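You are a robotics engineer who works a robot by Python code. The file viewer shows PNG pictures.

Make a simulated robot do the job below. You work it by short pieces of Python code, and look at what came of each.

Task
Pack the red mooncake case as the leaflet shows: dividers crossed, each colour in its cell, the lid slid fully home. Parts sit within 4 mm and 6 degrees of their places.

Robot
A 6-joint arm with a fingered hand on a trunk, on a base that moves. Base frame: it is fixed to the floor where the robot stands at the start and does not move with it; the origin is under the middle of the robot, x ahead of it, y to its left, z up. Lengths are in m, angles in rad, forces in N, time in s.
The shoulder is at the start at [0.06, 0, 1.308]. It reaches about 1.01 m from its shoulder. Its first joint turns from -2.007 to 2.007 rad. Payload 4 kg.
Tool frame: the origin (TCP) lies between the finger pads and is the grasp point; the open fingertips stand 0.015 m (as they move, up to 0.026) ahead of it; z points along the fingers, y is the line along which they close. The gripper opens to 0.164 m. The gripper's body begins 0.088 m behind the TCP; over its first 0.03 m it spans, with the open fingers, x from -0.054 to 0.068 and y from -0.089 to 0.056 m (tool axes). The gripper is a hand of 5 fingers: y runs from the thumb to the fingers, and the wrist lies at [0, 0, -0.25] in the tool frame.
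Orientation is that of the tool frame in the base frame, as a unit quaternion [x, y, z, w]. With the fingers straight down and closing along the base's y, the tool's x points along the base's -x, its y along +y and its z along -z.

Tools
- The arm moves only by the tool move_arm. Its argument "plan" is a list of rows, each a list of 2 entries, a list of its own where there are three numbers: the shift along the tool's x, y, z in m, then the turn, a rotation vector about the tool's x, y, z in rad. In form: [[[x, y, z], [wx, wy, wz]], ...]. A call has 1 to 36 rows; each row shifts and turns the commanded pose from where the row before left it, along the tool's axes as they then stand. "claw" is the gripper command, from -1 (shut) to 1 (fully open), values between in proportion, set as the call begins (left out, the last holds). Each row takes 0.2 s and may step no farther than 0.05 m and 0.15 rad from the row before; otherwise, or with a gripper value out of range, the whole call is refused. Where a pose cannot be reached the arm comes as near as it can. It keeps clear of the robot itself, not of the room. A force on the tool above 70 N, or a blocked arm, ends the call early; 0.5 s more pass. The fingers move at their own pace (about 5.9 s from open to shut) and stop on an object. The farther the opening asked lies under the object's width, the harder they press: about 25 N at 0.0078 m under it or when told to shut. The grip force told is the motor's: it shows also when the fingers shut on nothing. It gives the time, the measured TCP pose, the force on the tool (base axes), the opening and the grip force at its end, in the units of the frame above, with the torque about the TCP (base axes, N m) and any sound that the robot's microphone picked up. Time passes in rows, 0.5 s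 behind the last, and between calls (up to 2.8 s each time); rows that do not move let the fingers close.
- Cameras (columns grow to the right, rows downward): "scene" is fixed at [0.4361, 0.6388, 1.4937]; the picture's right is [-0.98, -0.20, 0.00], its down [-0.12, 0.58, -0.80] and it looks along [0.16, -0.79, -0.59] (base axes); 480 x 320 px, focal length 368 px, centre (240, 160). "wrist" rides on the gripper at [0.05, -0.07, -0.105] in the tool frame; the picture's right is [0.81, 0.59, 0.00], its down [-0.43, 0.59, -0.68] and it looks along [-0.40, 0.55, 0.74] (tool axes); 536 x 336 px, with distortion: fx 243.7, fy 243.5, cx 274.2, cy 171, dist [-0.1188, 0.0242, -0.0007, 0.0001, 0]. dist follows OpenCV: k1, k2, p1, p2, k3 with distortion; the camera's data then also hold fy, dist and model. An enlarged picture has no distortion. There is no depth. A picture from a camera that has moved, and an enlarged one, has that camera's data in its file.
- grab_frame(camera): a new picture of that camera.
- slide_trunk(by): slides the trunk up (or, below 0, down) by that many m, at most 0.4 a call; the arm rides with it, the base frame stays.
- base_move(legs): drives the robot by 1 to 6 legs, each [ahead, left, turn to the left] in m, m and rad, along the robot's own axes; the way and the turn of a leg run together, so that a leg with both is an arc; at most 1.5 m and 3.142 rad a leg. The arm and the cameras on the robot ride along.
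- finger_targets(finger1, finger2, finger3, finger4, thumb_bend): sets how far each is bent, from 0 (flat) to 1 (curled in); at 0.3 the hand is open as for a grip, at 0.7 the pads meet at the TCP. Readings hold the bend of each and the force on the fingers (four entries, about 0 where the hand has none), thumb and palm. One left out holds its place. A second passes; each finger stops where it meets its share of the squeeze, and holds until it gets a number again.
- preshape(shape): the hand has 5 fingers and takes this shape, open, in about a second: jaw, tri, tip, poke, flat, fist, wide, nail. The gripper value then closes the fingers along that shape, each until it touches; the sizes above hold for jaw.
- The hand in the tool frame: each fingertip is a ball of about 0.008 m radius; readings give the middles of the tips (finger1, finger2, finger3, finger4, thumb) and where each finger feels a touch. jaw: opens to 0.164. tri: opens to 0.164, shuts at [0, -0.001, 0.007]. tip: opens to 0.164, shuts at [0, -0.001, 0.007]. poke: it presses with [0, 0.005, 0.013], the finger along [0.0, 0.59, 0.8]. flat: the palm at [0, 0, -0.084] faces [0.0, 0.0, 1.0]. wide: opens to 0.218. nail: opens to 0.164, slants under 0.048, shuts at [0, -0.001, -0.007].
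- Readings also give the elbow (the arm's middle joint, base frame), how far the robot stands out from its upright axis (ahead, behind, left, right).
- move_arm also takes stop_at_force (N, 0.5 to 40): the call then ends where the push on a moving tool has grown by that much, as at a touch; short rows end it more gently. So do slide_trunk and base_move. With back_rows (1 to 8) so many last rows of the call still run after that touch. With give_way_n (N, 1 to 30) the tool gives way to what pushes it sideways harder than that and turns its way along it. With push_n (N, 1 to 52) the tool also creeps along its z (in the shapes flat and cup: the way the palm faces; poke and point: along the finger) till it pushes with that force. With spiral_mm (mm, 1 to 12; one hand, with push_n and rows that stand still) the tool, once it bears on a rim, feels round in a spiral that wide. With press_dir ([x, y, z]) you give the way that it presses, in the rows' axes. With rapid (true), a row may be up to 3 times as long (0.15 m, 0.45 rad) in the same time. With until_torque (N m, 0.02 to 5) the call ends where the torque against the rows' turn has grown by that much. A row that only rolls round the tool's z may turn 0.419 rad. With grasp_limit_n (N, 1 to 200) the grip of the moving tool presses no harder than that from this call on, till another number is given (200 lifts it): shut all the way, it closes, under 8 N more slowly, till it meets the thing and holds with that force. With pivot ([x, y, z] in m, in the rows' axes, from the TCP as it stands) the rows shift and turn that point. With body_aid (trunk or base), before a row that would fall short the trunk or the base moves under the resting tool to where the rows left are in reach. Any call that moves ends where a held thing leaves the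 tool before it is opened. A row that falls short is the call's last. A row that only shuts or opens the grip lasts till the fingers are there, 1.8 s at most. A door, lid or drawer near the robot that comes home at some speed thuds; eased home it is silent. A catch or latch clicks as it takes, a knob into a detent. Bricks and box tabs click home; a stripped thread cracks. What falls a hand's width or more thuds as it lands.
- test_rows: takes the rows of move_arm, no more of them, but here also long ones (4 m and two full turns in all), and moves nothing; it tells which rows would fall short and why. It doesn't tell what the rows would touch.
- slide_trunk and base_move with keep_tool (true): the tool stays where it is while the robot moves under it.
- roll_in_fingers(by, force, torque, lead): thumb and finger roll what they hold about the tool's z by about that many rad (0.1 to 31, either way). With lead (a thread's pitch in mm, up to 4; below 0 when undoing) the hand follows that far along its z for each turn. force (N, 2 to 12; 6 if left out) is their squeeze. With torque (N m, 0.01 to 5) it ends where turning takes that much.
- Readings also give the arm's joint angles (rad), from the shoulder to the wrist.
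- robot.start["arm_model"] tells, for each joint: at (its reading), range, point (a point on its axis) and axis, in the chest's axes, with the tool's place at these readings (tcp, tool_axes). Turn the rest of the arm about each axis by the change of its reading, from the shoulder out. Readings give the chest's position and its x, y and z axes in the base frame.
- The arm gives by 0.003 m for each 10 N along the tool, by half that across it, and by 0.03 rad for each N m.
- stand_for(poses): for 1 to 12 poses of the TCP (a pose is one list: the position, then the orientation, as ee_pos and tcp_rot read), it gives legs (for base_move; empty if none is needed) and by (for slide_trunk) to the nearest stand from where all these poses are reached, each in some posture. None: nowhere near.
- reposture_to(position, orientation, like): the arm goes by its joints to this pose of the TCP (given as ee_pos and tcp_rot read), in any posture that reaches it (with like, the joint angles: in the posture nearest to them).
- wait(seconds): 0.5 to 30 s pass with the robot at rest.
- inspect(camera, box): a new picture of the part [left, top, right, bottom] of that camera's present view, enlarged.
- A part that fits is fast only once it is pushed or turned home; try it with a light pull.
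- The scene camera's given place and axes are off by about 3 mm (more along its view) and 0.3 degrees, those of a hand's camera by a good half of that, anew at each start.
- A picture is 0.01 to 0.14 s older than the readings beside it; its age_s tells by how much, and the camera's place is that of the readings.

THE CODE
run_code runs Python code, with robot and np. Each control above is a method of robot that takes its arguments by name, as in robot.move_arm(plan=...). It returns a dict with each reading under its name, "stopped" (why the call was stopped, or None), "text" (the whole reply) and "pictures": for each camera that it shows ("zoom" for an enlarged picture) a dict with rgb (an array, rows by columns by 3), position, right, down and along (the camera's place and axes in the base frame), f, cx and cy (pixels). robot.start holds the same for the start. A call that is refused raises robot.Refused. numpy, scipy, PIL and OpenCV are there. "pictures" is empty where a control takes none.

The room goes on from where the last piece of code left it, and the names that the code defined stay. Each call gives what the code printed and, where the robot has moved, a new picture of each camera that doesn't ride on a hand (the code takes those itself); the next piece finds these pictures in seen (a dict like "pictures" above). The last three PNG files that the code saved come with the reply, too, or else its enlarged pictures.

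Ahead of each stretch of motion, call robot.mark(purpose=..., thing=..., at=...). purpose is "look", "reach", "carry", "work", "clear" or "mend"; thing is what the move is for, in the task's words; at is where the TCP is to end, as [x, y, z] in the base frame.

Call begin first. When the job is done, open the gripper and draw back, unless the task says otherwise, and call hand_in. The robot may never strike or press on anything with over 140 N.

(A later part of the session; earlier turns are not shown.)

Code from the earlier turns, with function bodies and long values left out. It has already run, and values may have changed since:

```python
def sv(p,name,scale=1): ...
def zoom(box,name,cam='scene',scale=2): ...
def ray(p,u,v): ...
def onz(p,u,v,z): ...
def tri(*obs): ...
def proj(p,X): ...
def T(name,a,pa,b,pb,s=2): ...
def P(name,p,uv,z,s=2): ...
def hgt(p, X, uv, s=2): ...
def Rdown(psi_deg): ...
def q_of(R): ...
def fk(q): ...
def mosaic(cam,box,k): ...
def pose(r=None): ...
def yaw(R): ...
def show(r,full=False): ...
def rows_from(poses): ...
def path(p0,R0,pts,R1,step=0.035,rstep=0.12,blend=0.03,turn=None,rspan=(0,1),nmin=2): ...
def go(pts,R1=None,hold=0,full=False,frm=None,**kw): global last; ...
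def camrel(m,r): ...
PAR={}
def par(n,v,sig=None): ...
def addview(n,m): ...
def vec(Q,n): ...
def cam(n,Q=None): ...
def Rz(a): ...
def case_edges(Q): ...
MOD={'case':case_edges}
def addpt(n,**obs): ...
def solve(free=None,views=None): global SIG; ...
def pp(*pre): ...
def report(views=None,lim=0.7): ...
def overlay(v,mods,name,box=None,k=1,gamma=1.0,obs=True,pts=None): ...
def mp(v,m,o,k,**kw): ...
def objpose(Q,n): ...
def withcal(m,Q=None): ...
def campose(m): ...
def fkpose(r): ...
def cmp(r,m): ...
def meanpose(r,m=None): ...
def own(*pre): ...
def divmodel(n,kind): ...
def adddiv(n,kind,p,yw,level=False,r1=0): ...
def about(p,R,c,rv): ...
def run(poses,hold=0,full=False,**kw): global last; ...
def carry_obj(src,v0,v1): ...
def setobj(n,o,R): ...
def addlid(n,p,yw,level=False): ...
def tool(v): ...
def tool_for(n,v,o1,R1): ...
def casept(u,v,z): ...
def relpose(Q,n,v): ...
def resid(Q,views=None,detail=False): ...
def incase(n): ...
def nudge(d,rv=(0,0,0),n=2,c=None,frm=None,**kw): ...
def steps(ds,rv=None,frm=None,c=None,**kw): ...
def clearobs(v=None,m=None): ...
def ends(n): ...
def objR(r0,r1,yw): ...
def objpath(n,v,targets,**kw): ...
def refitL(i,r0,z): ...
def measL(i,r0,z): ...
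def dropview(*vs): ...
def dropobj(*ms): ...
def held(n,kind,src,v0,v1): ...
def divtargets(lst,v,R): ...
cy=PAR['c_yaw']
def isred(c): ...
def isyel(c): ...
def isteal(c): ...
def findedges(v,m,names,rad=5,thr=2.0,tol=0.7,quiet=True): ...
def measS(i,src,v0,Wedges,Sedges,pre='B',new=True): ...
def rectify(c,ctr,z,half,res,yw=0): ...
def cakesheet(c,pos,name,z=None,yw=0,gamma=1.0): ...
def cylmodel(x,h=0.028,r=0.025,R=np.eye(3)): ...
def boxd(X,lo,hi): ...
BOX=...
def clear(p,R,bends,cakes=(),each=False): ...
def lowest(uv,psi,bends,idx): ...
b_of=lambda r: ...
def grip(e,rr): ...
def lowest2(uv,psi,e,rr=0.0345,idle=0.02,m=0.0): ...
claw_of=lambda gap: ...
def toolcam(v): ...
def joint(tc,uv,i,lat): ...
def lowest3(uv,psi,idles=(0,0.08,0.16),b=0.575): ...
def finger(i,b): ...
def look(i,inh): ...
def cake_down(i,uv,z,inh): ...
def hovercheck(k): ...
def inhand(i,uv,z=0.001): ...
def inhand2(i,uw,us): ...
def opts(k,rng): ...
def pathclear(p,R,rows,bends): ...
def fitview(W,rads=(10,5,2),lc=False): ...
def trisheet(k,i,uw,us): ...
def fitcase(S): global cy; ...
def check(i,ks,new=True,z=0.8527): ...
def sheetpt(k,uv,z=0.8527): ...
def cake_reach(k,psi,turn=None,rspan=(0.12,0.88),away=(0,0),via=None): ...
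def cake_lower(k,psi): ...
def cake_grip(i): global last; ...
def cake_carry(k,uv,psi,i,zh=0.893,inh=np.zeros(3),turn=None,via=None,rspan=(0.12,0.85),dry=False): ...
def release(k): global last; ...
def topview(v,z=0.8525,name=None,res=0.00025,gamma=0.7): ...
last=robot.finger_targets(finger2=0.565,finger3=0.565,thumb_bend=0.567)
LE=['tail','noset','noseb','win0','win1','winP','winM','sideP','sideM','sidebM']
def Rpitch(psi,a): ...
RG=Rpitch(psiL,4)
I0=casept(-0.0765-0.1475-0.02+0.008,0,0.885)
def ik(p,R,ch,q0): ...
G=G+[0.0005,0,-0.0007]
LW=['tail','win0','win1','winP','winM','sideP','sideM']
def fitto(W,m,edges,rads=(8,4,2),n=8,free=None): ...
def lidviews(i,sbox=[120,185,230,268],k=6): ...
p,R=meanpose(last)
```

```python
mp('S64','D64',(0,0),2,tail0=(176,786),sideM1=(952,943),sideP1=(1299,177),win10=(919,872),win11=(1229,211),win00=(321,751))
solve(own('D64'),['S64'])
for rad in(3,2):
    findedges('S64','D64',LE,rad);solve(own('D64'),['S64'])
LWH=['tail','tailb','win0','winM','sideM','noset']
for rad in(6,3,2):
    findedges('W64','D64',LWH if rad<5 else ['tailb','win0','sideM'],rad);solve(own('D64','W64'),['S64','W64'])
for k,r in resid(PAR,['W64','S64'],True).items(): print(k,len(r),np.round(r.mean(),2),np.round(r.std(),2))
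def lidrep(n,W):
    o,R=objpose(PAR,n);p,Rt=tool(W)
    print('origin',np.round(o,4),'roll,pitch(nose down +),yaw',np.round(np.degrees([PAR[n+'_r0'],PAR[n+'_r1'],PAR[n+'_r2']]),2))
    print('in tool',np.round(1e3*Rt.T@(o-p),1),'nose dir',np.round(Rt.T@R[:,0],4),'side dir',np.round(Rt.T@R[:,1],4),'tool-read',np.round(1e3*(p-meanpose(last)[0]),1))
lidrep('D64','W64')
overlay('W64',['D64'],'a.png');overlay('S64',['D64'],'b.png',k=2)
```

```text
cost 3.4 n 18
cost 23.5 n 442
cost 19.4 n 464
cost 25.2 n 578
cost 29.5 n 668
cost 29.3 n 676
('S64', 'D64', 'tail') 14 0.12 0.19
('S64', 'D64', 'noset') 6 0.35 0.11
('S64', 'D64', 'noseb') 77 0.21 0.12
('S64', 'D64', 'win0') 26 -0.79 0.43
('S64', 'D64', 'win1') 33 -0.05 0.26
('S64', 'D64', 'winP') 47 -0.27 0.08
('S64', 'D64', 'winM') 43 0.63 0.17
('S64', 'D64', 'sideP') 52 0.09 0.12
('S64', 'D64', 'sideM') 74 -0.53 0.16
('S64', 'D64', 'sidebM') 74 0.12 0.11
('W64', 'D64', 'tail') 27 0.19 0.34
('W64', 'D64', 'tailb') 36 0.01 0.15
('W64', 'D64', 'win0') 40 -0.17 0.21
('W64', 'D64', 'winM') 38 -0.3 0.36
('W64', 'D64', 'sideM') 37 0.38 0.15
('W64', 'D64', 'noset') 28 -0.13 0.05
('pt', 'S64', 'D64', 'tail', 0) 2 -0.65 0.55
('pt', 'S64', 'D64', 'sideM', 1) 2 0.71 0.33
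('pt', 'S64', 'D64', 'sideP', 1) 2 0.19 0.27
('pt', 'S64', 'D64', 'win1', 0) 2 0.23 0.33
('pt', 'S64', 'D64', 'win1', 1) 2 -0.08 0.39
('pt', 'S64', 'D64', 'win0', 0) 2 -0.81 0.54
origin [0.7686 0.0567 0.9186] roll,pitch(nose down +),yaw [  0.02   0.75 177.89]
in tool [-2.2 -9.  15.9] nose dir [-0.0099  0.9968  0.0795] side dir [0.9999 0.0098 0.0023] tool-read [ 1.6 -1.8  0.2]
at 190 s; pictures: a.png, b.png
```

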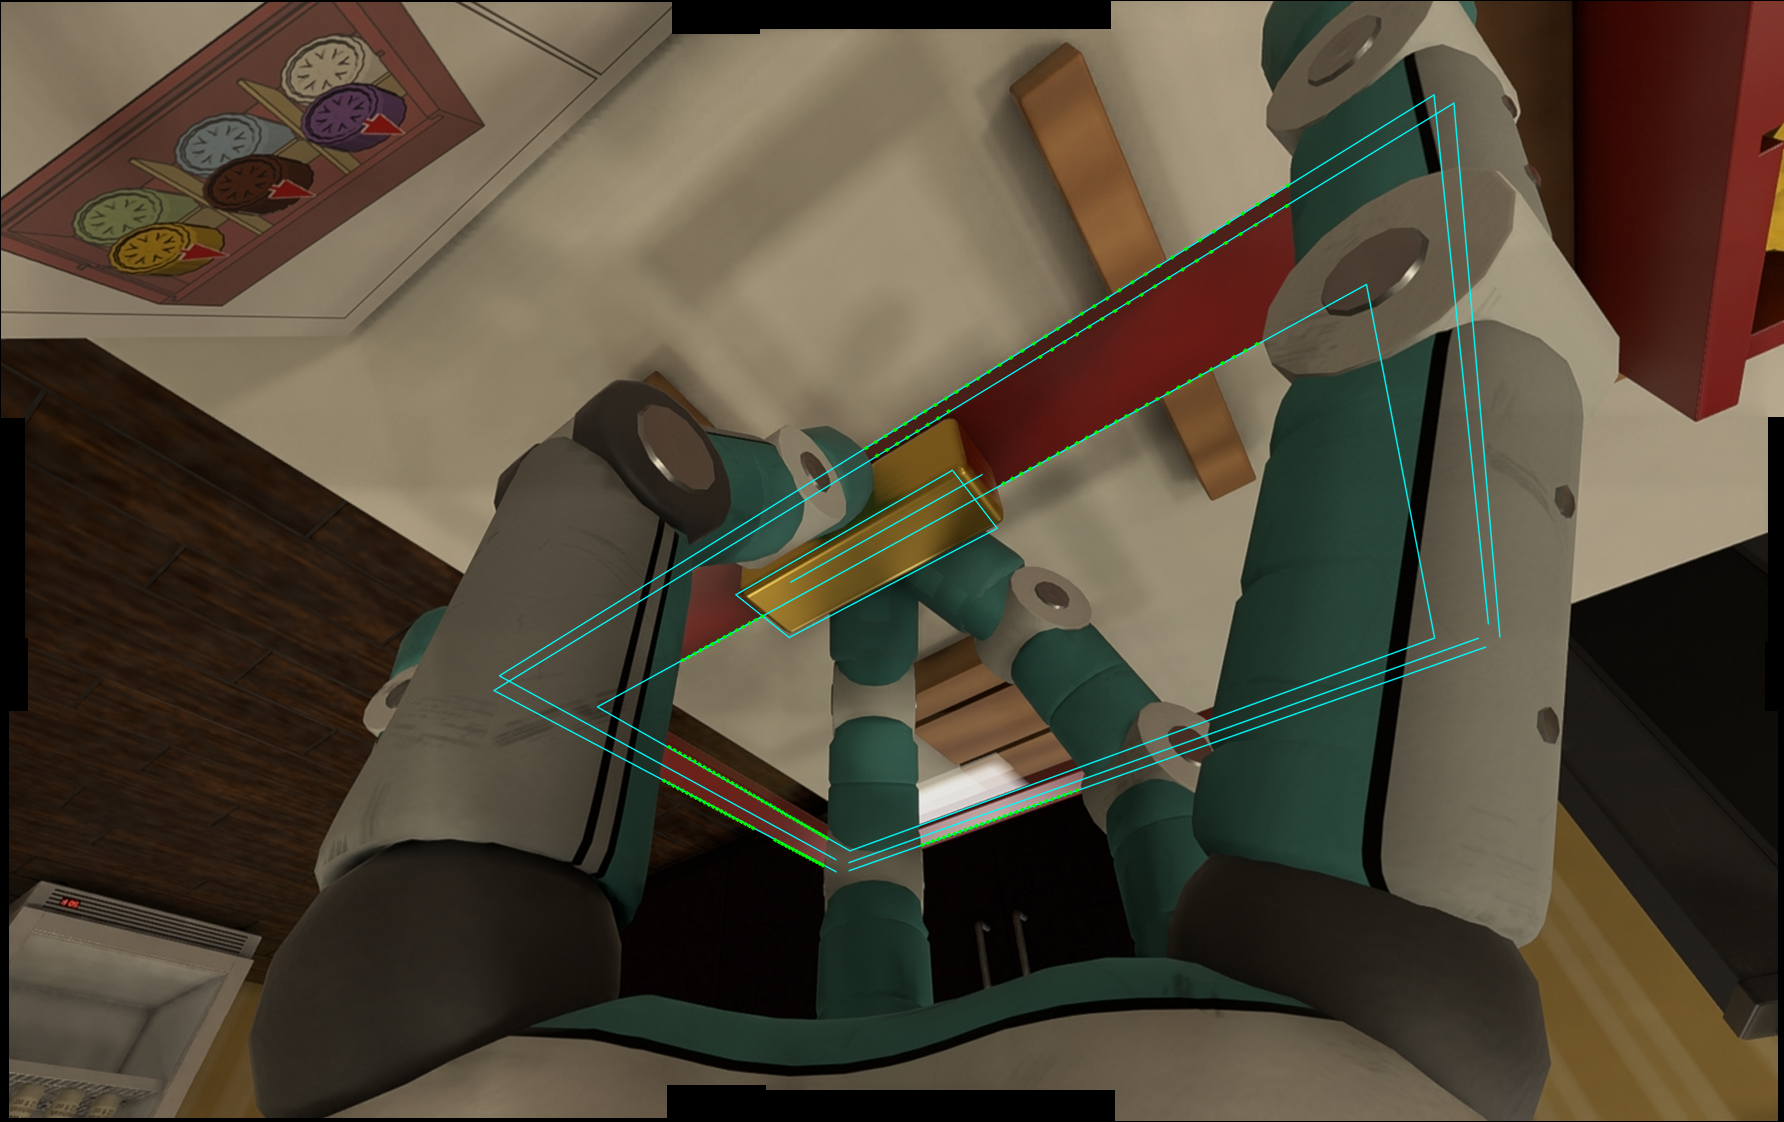

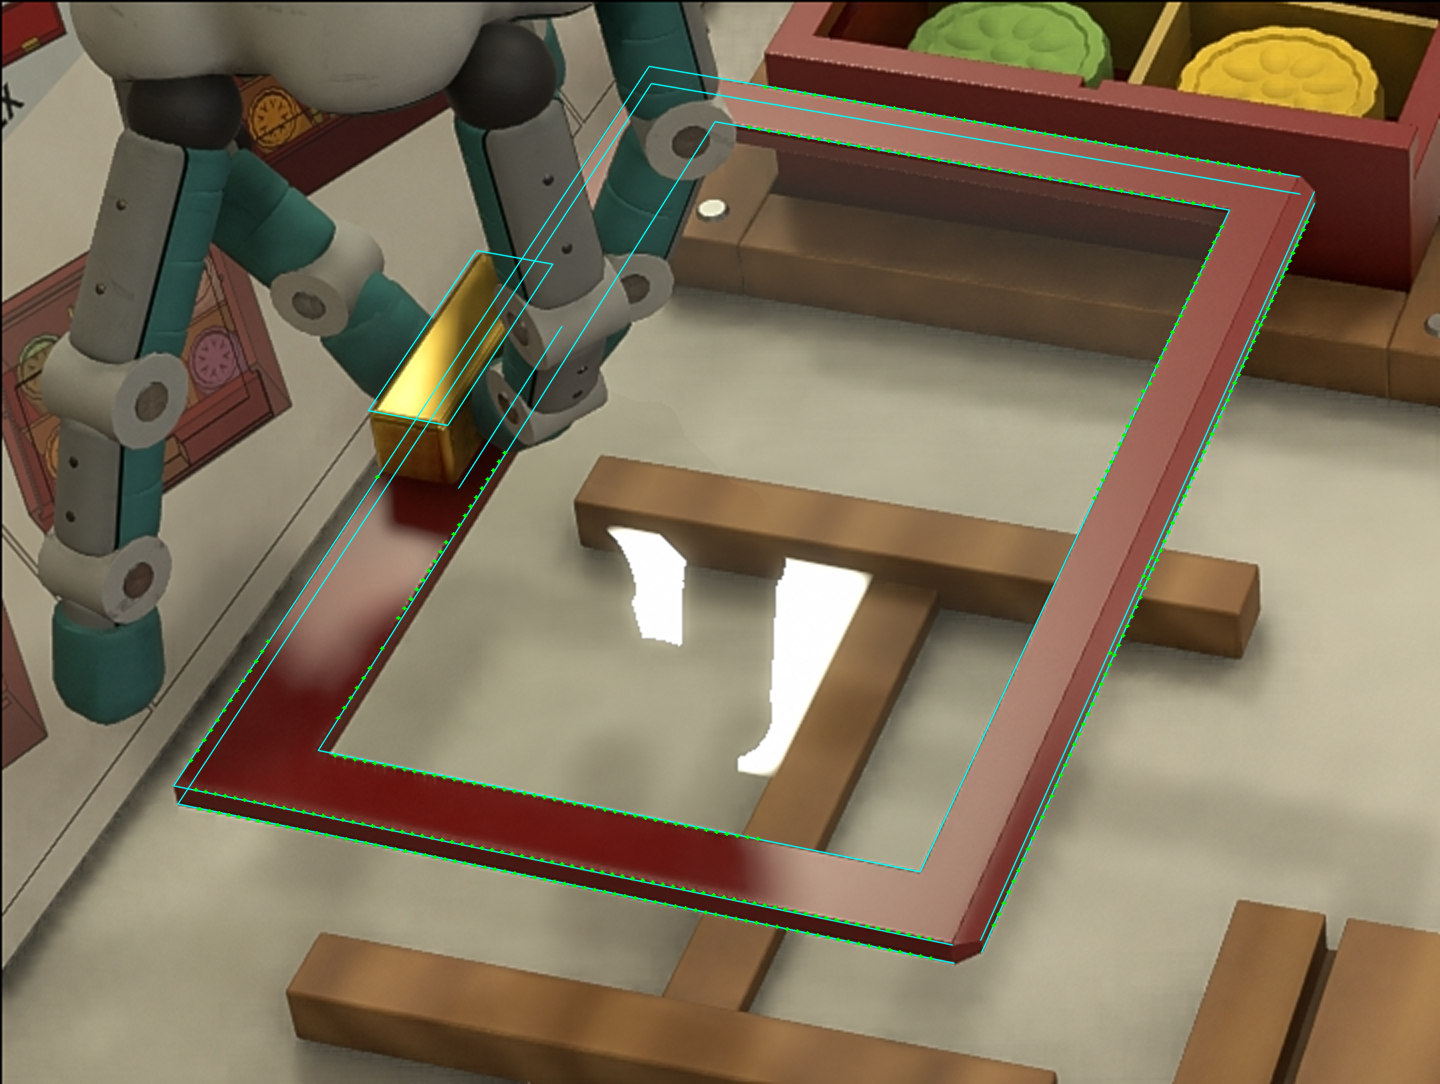

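```python
mp('W64','D64',(0,0),1,ht00=(741,593),ht01=(961,468))
solve(own('D64','W64'),['S64','W64']);lidrep('D64','W64')
last=robot.base_move(legs=[[-0.23,0,0]]);show(last,True);print(last['robot x, y, heading'],last['chest position'])
addview('W65',mosaic('wrist',[30,0,536,320],3))
addlid('D65',*[carry_obj('D64','W64','W65')[0],PAR['D64_r2']]);setobj('D65',*carry_obj('D64','W64','W65'))
overlay('W65',['D65'],'a.png')
```

```text
cost 43.3 n 680
origin [0.7687 0.0566 0.9186] roll,pitch(nose down +),yaw [  0.01   0.81 177.9 ]
in tool [-0.7 -9.4 15.1] nose dir [-0.0128  0.9965  0.0827] side dir [0.9999 0.0124 0.0059] tool-read [ 1.3 -0.4 -0.6]
t 192.4 p [0.5308 0.0577 0.9338] psi 178.46 zax [-0.065   0.0009 -0.9979] F [-0.1, -0.7, -0.6] T [-0.02, -0.04, 0.0] gap 0.0176 ff 22.3 stopped None
  bend [0.27, 0.68, 0.68, 0.27, 0.66] forces [0.0, 12.4, 11.5, 0.0, 23.7, 0.0] 
  tips [[0.089, -0.0296, 0.0045], [0.0081, 0.012, 0.0054], [-0.008, 0.0113, 0.0052], [-0.0891, -0.0292, 0.0054], [0.0, -0.0141, 0.0065]] 
  q [-0.52, 1.216, 0.0, 0.986, 0.04, 0.993, -2.621]
  extra {'touch': [None, [0.0082, 0.0069, 0.0048], [-0.008, 0.0052, 0.0045], None, [-0.0001, -0.0103, 0.006]]}
[-0.1214, -0.2894, -0.003] [-0.1156, -0.2847, 1.3073]
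at 192 s; pictures: scene, a.png
```

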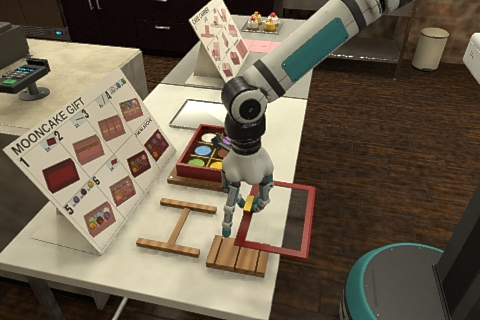

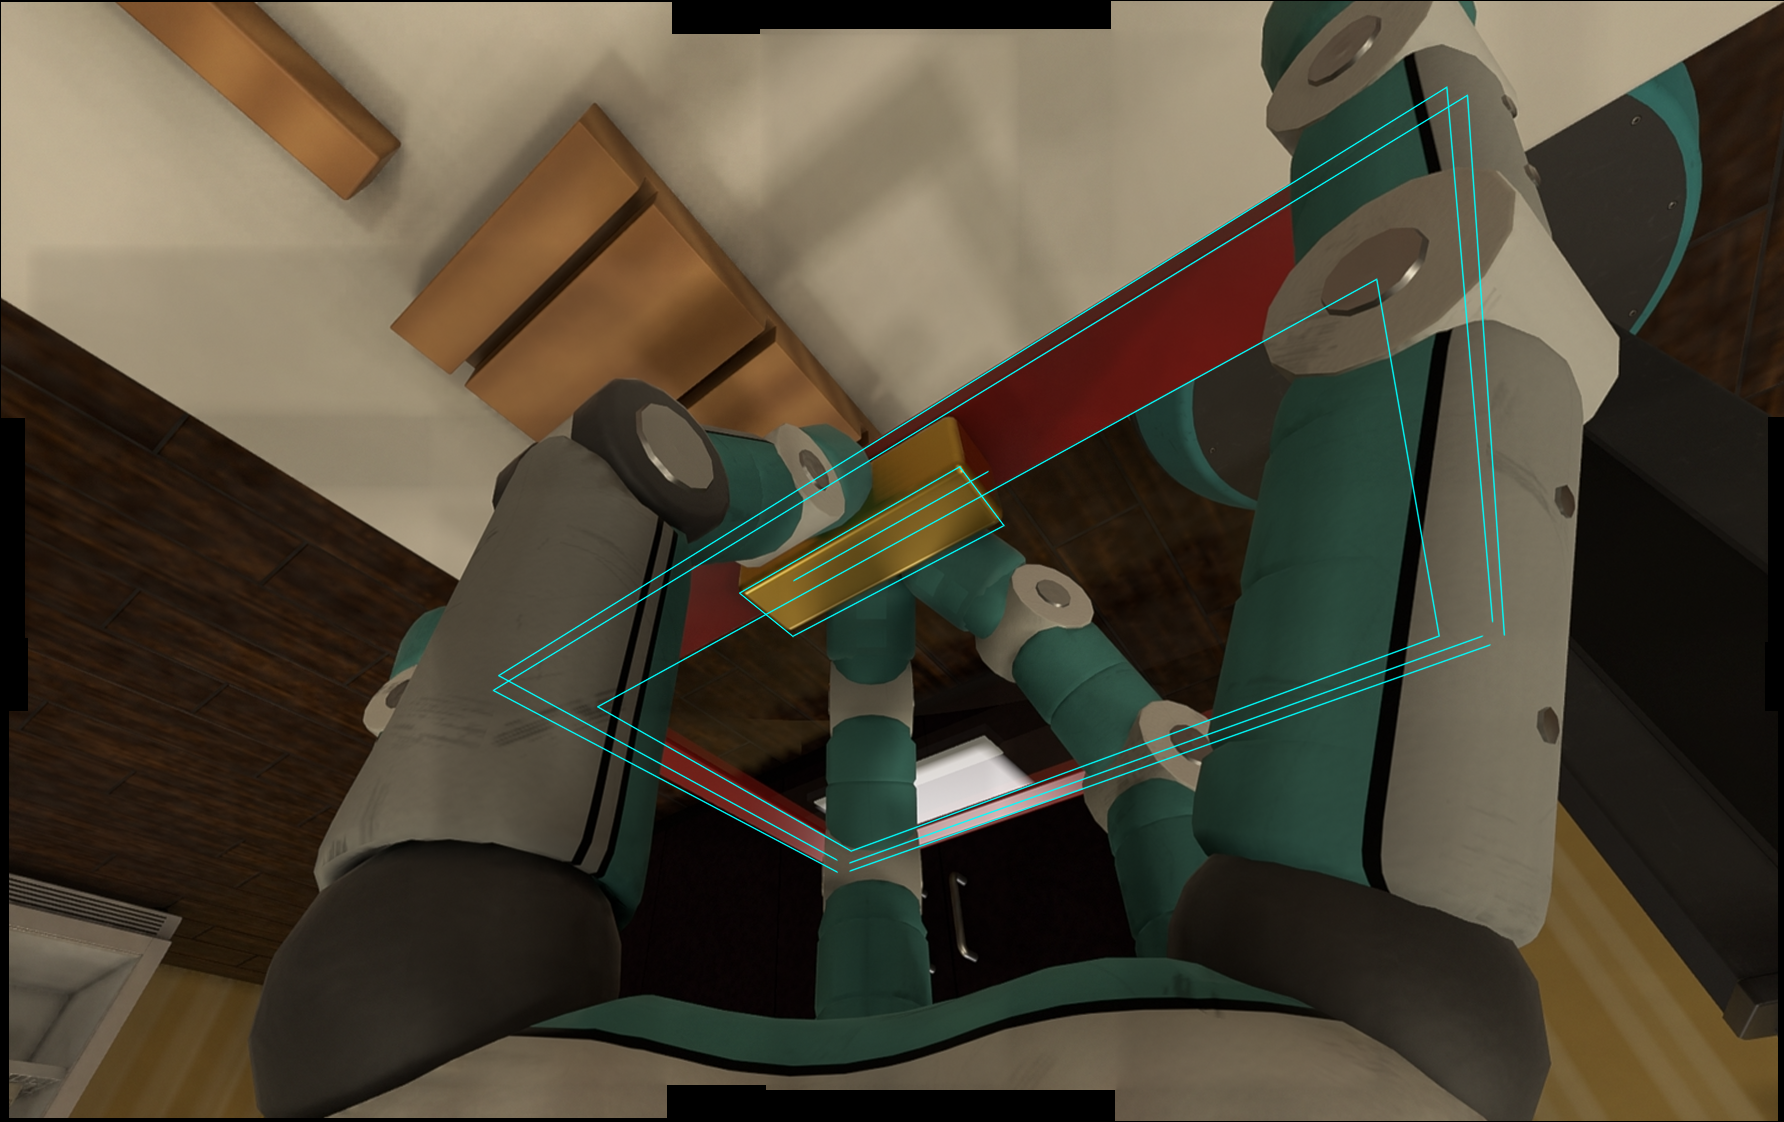

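```python
def prof(n,ramp=4):
    v=np.minimum(np.minimum(np.arange(1,n+1),np.arange(n,0,-1)),ramp);return np.cumsum(v)/v.sum()
o0,R0_=objpose(PAR,'D65');y0=PAR['D65_r2'];pit=PAR['D65_r1'];rol=PAR['D65_r0']
ZL=0.8676;LL=PAR['l_a']+PAR['l_n']
o1=casept(-0.0765-LL-0.012,0,ZL)
N=34;fy=np.r_[prof(28),np.ones(N-28)];fx=np.r_[prof(28),np.ones(N-28)];fz=np.r_[np.zeros(N-12),prof(12)]
T=[(np.r_[(o0+(o1-o0)*a)[:2],o0[2]+(o1[2]-o0[2])*c],objR(rol*(1-b),pit*(1-b),y0+(cy-y0)*b)) for a,b,c in zip(fx,fy,fz)]
ps=[tool('W65')]+[tool_for('D65','W65',o,R) for o,R in T]
rows=rows_from(ps);print(max(np.linalg.norm(r[0]) for r in rows),max(np.linalg.norm(r[1]) for r in rows))
g=np.array([(x,y,-0.0046) for x in np.linspace(0,LL,16) for y in np.linspace(-0.1063,0.1063,22)])
cl=[int(1e3*min(boxd((o+g@R.T-casept(0,0,0))@Rz(cy),*bx).min() for bx in BOX)) for o,R in T];print(cl)
t=robot.test_rows(plan=rows+rows_from([ps[-1],tool_for('D65','W65',casept(-0.07,0,ZL),Rz(cy))]))['text'];print(t[:200])
if 'every row is in reach' in t and min(cl)>=10:
    robot.mark(purpose='carry',thing='lid',at=list(map(float,ps[-1][0])))
    run(ps,hold=2,full=True)
    lidviews(66,[165,105,310,205])
    addlid('D66',o1,cy);setobj('D66',*carry_obj('D64','W64','W66'))
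    overlay('W66',['D66','case'],'a.png',gamma=0.7);overlay('S66',['D66'],'b.png',k=2)
```

```text
0.013093928030959583 0.12509664661436928
[109, 113, 121, 132, 142, 147, 147, 142, 133, 120, 104, 85, 65, 49, 42, 42, 40, 38, 38, 38, 38, 38, 39, 39, 36, 30, 21, 18, 14, 12, 12, 12, 12, 12]
every row is in reach
fingertips at the last pose, as now bent (base frame): [[0.598, -0.132, 0.878], [0.637, -0.213, 0.881], [0.637, -0.229, 0.881], [0.595, -0.31, 0.877], [0.611, -0.221, 0.878]]
t 200.1 p [ 0.4592 -0.2178  0.8839] psi -0.74 zax [ 0.0834  0.0037 -0.9965] F [-0.2, 0.8, -1.6] T [0.0, 0.06, 0.02] gap 0.0177 ff 22.1 stopped None
  bend [0.27, 0.68, 0.67, 0.27, 0.66] forces [0.0, 11.8, 11.3, 0.1, 23.1, 0.1] 
  tips [[0.089, -0.0296, 0.0045], [0.0083, 0.0115, 0.0048], [-0.0103, 0.0112, 0.0058], [-0.0891, -0.0292, 0.0054], [0.0005, -0.0148, 0.0054]] 
  q [-0.14, 0.918, 0.0, 1.815, -0.021, 0.323, 0.168]
  extra {'mean force': [-0.34, -0.22, -0.87], 'touch': [None, [0.0086, 0.0059, 0.0051], [-0.0104, 0.0056, 0.0054], None, [-0.0004, -0.0095, 0.0057]], "joints allow a turn about the tool's z of": [2.793, -3.142]}
at 200 s; pictures: scene, a.png, b.png
```

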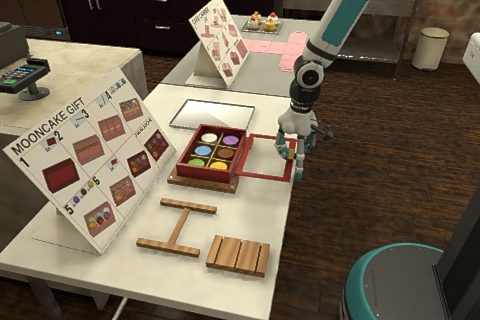

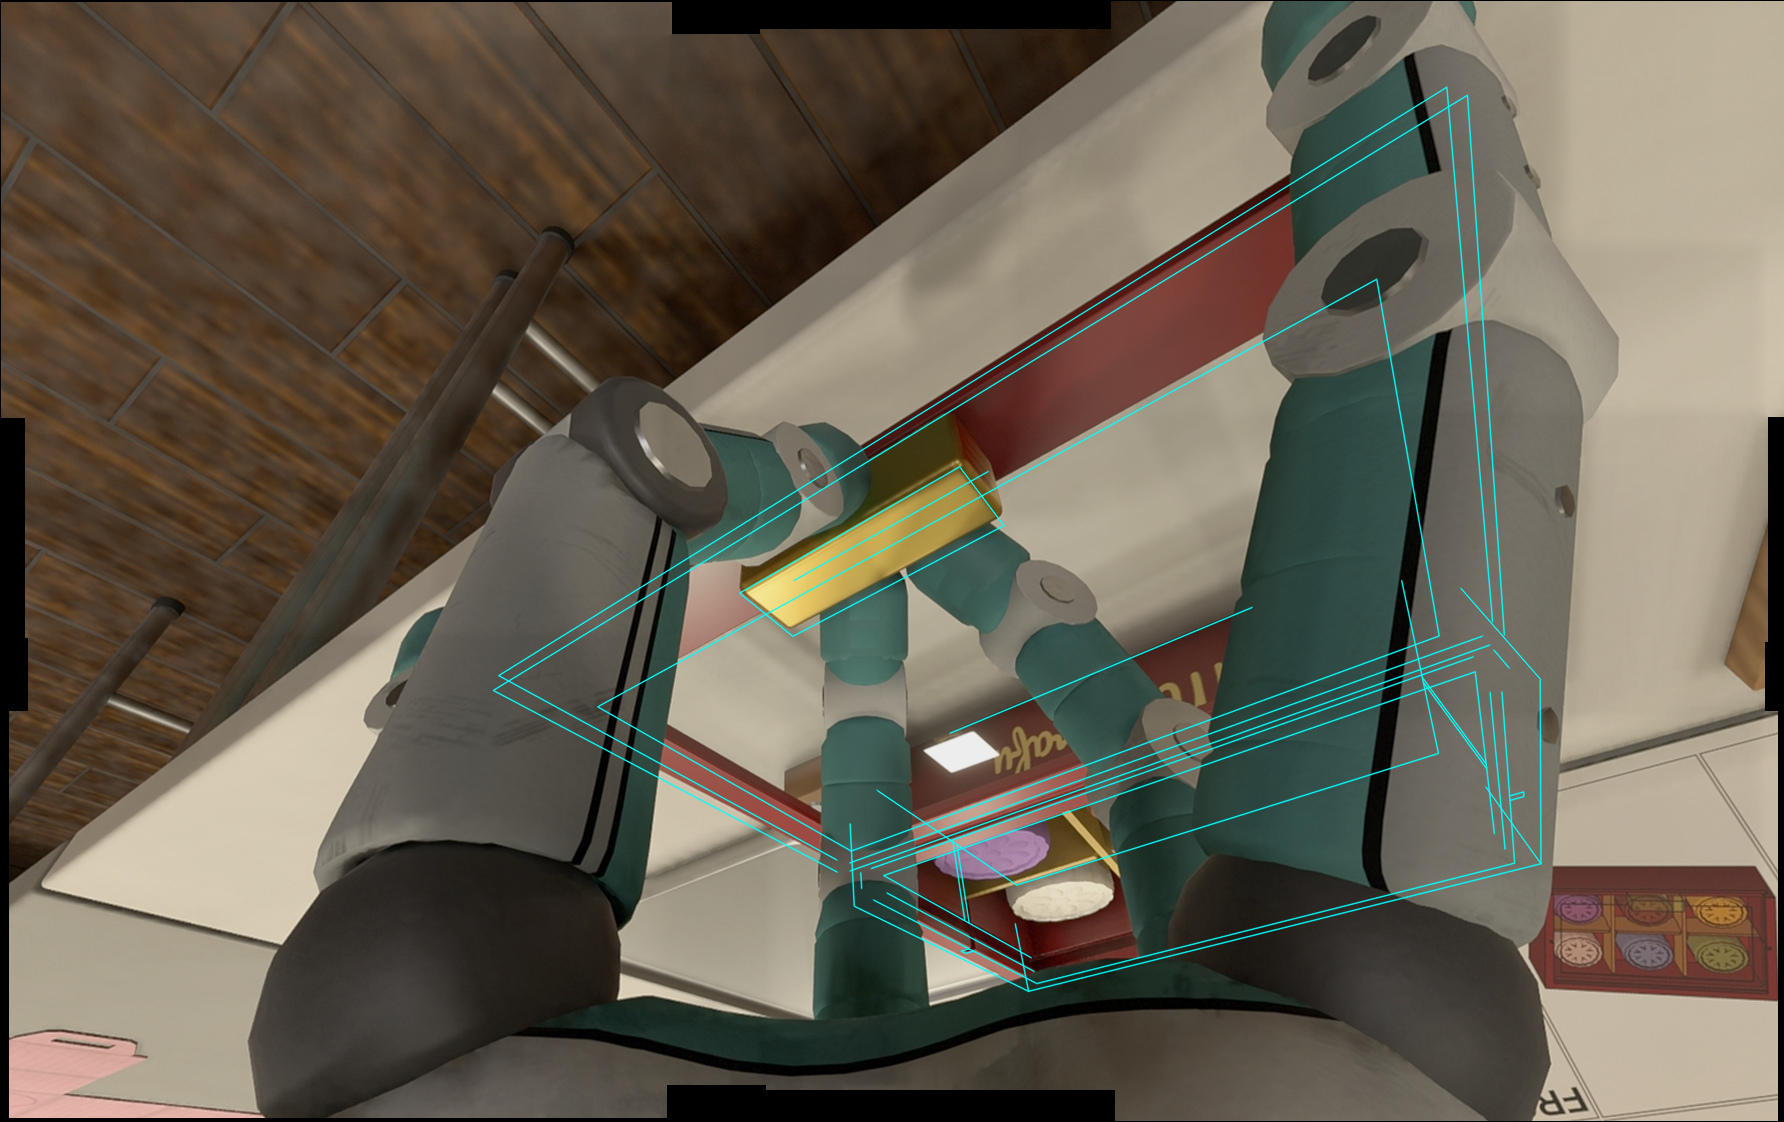

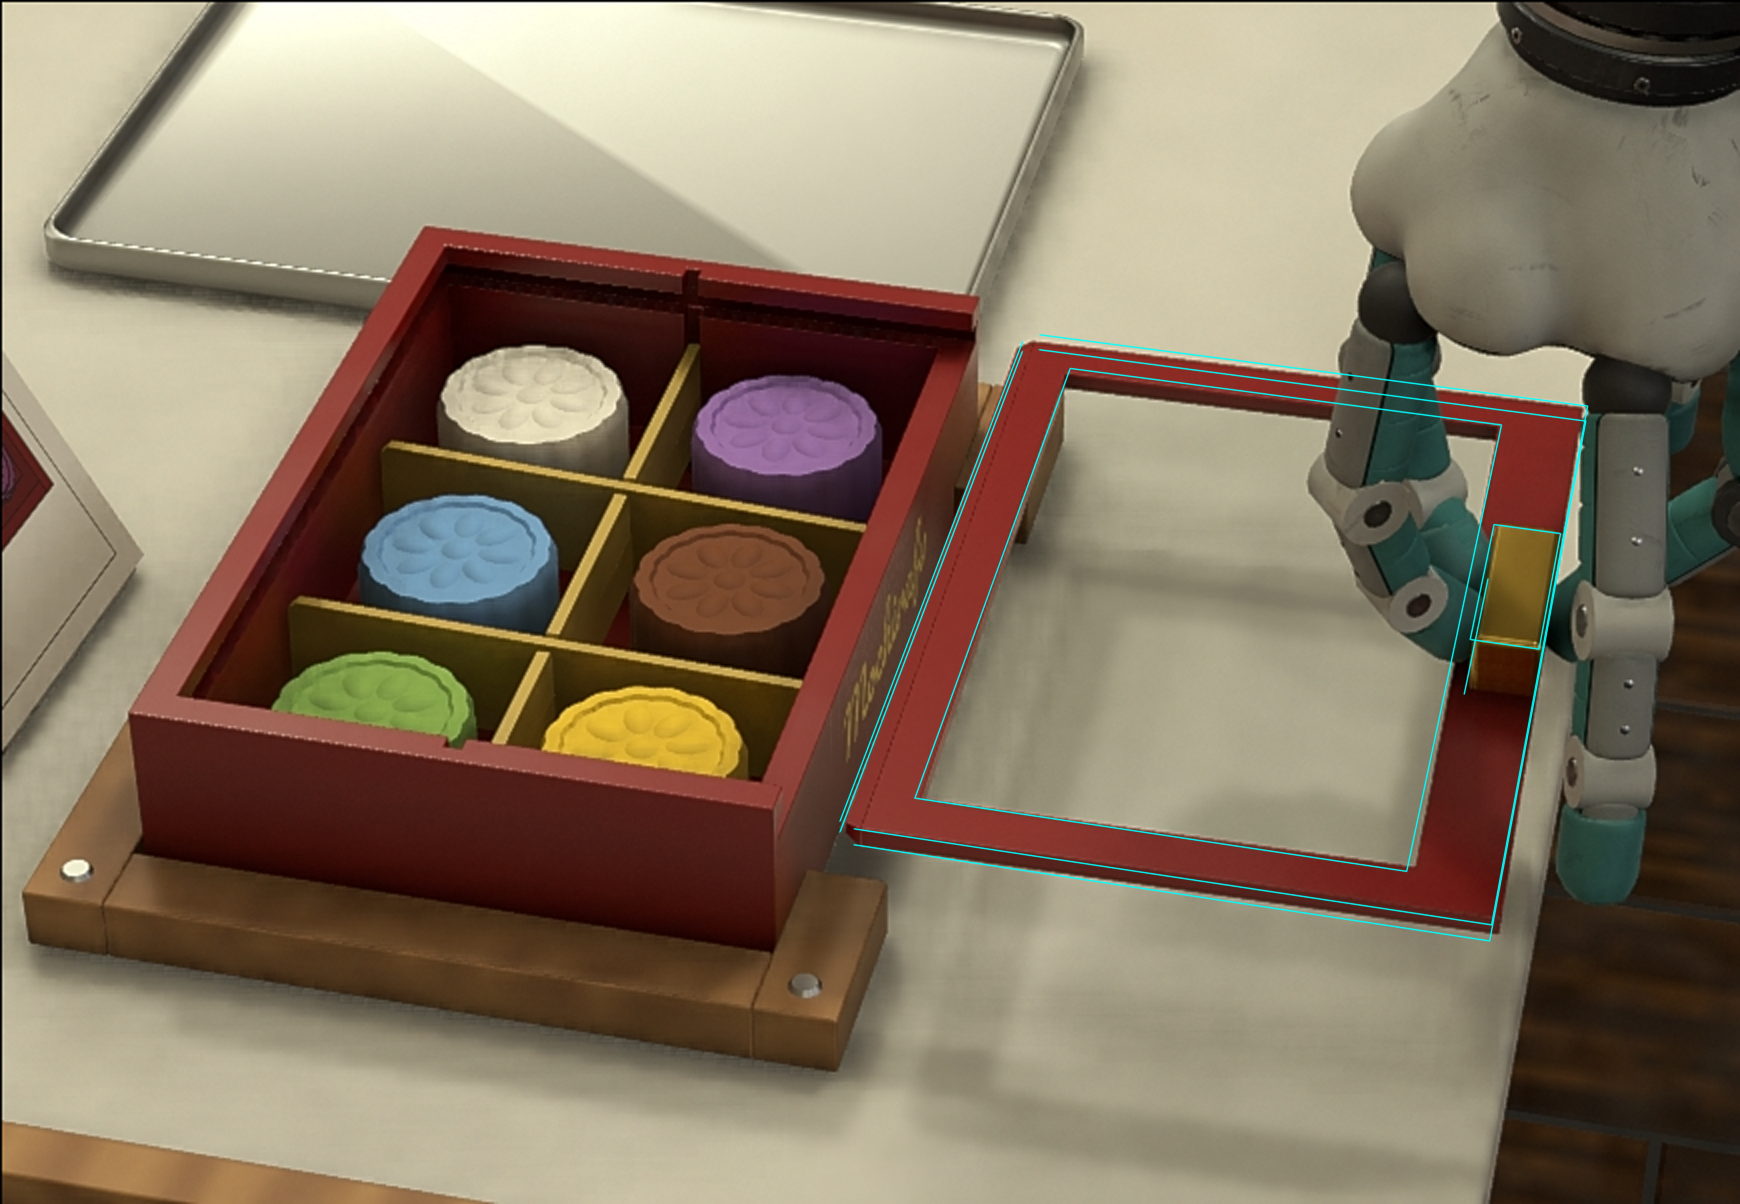

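```python
fitcase('S66')
mp('S66','D66',(0,0),2,sideP1=(860,830),tail1=(1501,918),sideM1=(1032,341),tail0=(1582,410),win11=(921,797),win01=(1415,866),win10=(1066,373),win00=(1498,426))
mp('W66','D66',(0,0),1,ht00=(740,591),ht01=(958,459))
solve(own('D66','W66'),['S66','W66'])
LS=['tail','noset','win0','win1','winP','winM','sideP','sideM','sidebP']
for rad in(5,3,2):
    findedges('S66','D66',LS,min(rad,3));findedges('W66','D66',LWH if rad<5 else ['tailb','win0','sideM'],rad)
    solve(own('D66','W66'),['S66','W66'])
print(list(MOD['case'](PAR)))
for k,r in resid(PAR,['W66','S66'],True).items(): print(k,len(r),np.round(r.mean(),2),np.round(r.std(),2))
def nose(n):
    o,R=objpose(PAR,n)
    for nm,x in(('nose P',(LL,0.1063,-0.0023)),('nose M',(LL,-0.1063,-0.0023)),('tail',(0,0,-0.0023))): print(nm,np.round(1e3*Rz(-cy)@(o+R@x-casept(-0.0765,0,0.86525)),1))
lidrep('D66','W66');nose('D66');print({k:round(v,5) for k,v in SIG.items() if k.startswith('D')})
overlay('W66',['D66','case'],'a.png',box=(650,580,1280,1010),k=2,gamma=0.7);overlay('S66',['D66'],'b.png',box=(380,130,810,490),k=3);overlay('W66',[],'c.png',box=(860,700,1200,1000),k=4,gamma=0.7)
```

```text
case [ 0.6872 -0.2227 -0.0237]
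cost 12.9 n 390
cost 22.7 n 877
cost 26.5 n 944
cost 28.9 n 969
['back_o', 'back_i', 'front_o', 'front_i', 'front_bot', 'floor_back', 'side_oP', 'side_iP', 'vfP', 'vbP', 'floorP', 'slotfP', 'slotbP', 'gtopP', 'gbotP', 'stfP', 'stbP', 'steP', 'gendP', 'side_oM', 'side_iM', 'vfM', 'vbM', 'floorM', 'slotfM', 'slotbM', 'gtopM', 'gbotM', 'stfM', 'stbM', 'steM', 'gendM']
('S66', 'case', 'back_o') 53 -0.09 0.17
('S66', 'case', 'back_i') 49 0.18 0.17
('S66', 'case', 'front_i') 47 0.08 0.13
('S66', 'case', 'front_bot') 27 0.01 0.33
('S66', 'case', 'side_oP') 61 -0.03 0.08
('S66', 'case', 'side_oM') 52 0.0 0.08
('S66', 'case', 'side_iM') 49 -0.1 0.11
('S66', 'case', 'vbP') 10 0.13 0.06
('S66', 'case', 'vfP') 10 0.05 0.16
('S66', 'D66', 'tail') 27 -0.0 0.16
('S66', 'D66', 'noset') 47 0.36 0.43
('S66', 'D66', 'win0') 27 -0.34 0.14
('S66', 'D66', 'win1') 31 -0.26 0.12
('S66', 'D66', 'winP') 46 -0.17 0.09
('S66', 'D66', 'winM') 29 -0.09 0.13
('S66', 'D66', 'sideP') 60 -0.04 0.14
('S66', 'D66', 'sideM') 43 -0.06 0.14
('S66', 'D66', 'sidebP') 60 0.23 0.13
('W66', 'D66', 'tail') 26 0.42 0.51
('W66', 'D66', 'tailb') 36 0.23 0.12
('W66', 'D66', 'win0') 39 -0.88 0.19
('W66', 'D66', 'winM') 36 0.38 0.25
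('W66', 'D66', 'sideM') 41 -0.27 0.11
('W66', 'D66', 'noset') 31 0.15 0.07
('pt', 'S66', 'D66', 'sideP', 1) 2 -0.07 0.34
('pt', 'S66', 'D66', 'tail', 1) 2 0.45 0.22
('pt', 'S66', 'D66', 'sideM', 1) 2 0.43 0.54
('pt', 'S66', 'D66', 'tail', 0) 2 -0.3 0.87
('pt', 'S66', 'D66', 'win1', 1) 2 0.34 0.36
('pt', 'S66', 'D66', 'win0', 1) 2 0.34 0.26
('pt', 'S66', 'D66', 'win1', 0) 2 0.03 0.32
('pt', 'S66', 'D66', 'win0', 0) 2 0.13 0.27
('pt', 'W66', 'D66', 'ht0', 0) 2 -1.27 0.72
('pt', 'W66', 'D66', 'ht0', 1) 2 1.06 0.96
origin [ 0.4493 -0.2167  0.8684] roll,pitch(nose down +),yaw [ 0.81 -0.12 -0.49]
in tool [ -0.2 -10.3  15.3] nose dir [0.0021 0.9965 0.0833] side dir [ 1.     -0.0015 -0.0066] tool-read [-0.7  0.2 -0.1]
nose P [-15.6 108.9   2.6]
nose M [ -12.4 -103.7   -0.4]
tail [-161.4    0.4    0.8]
{'D66_p0': np.float64(8e-05), 'D66_p1': np.float64(0.00048), 'D66_p2': np.float64(0.00038), 'D66_r0': np.float64(0.00075), 'D66_r1': np.float64(0.00117), 'D66_r2': np.float64(0.00071)}
at 200 s; pictures: a.png, b.png, c.png
```

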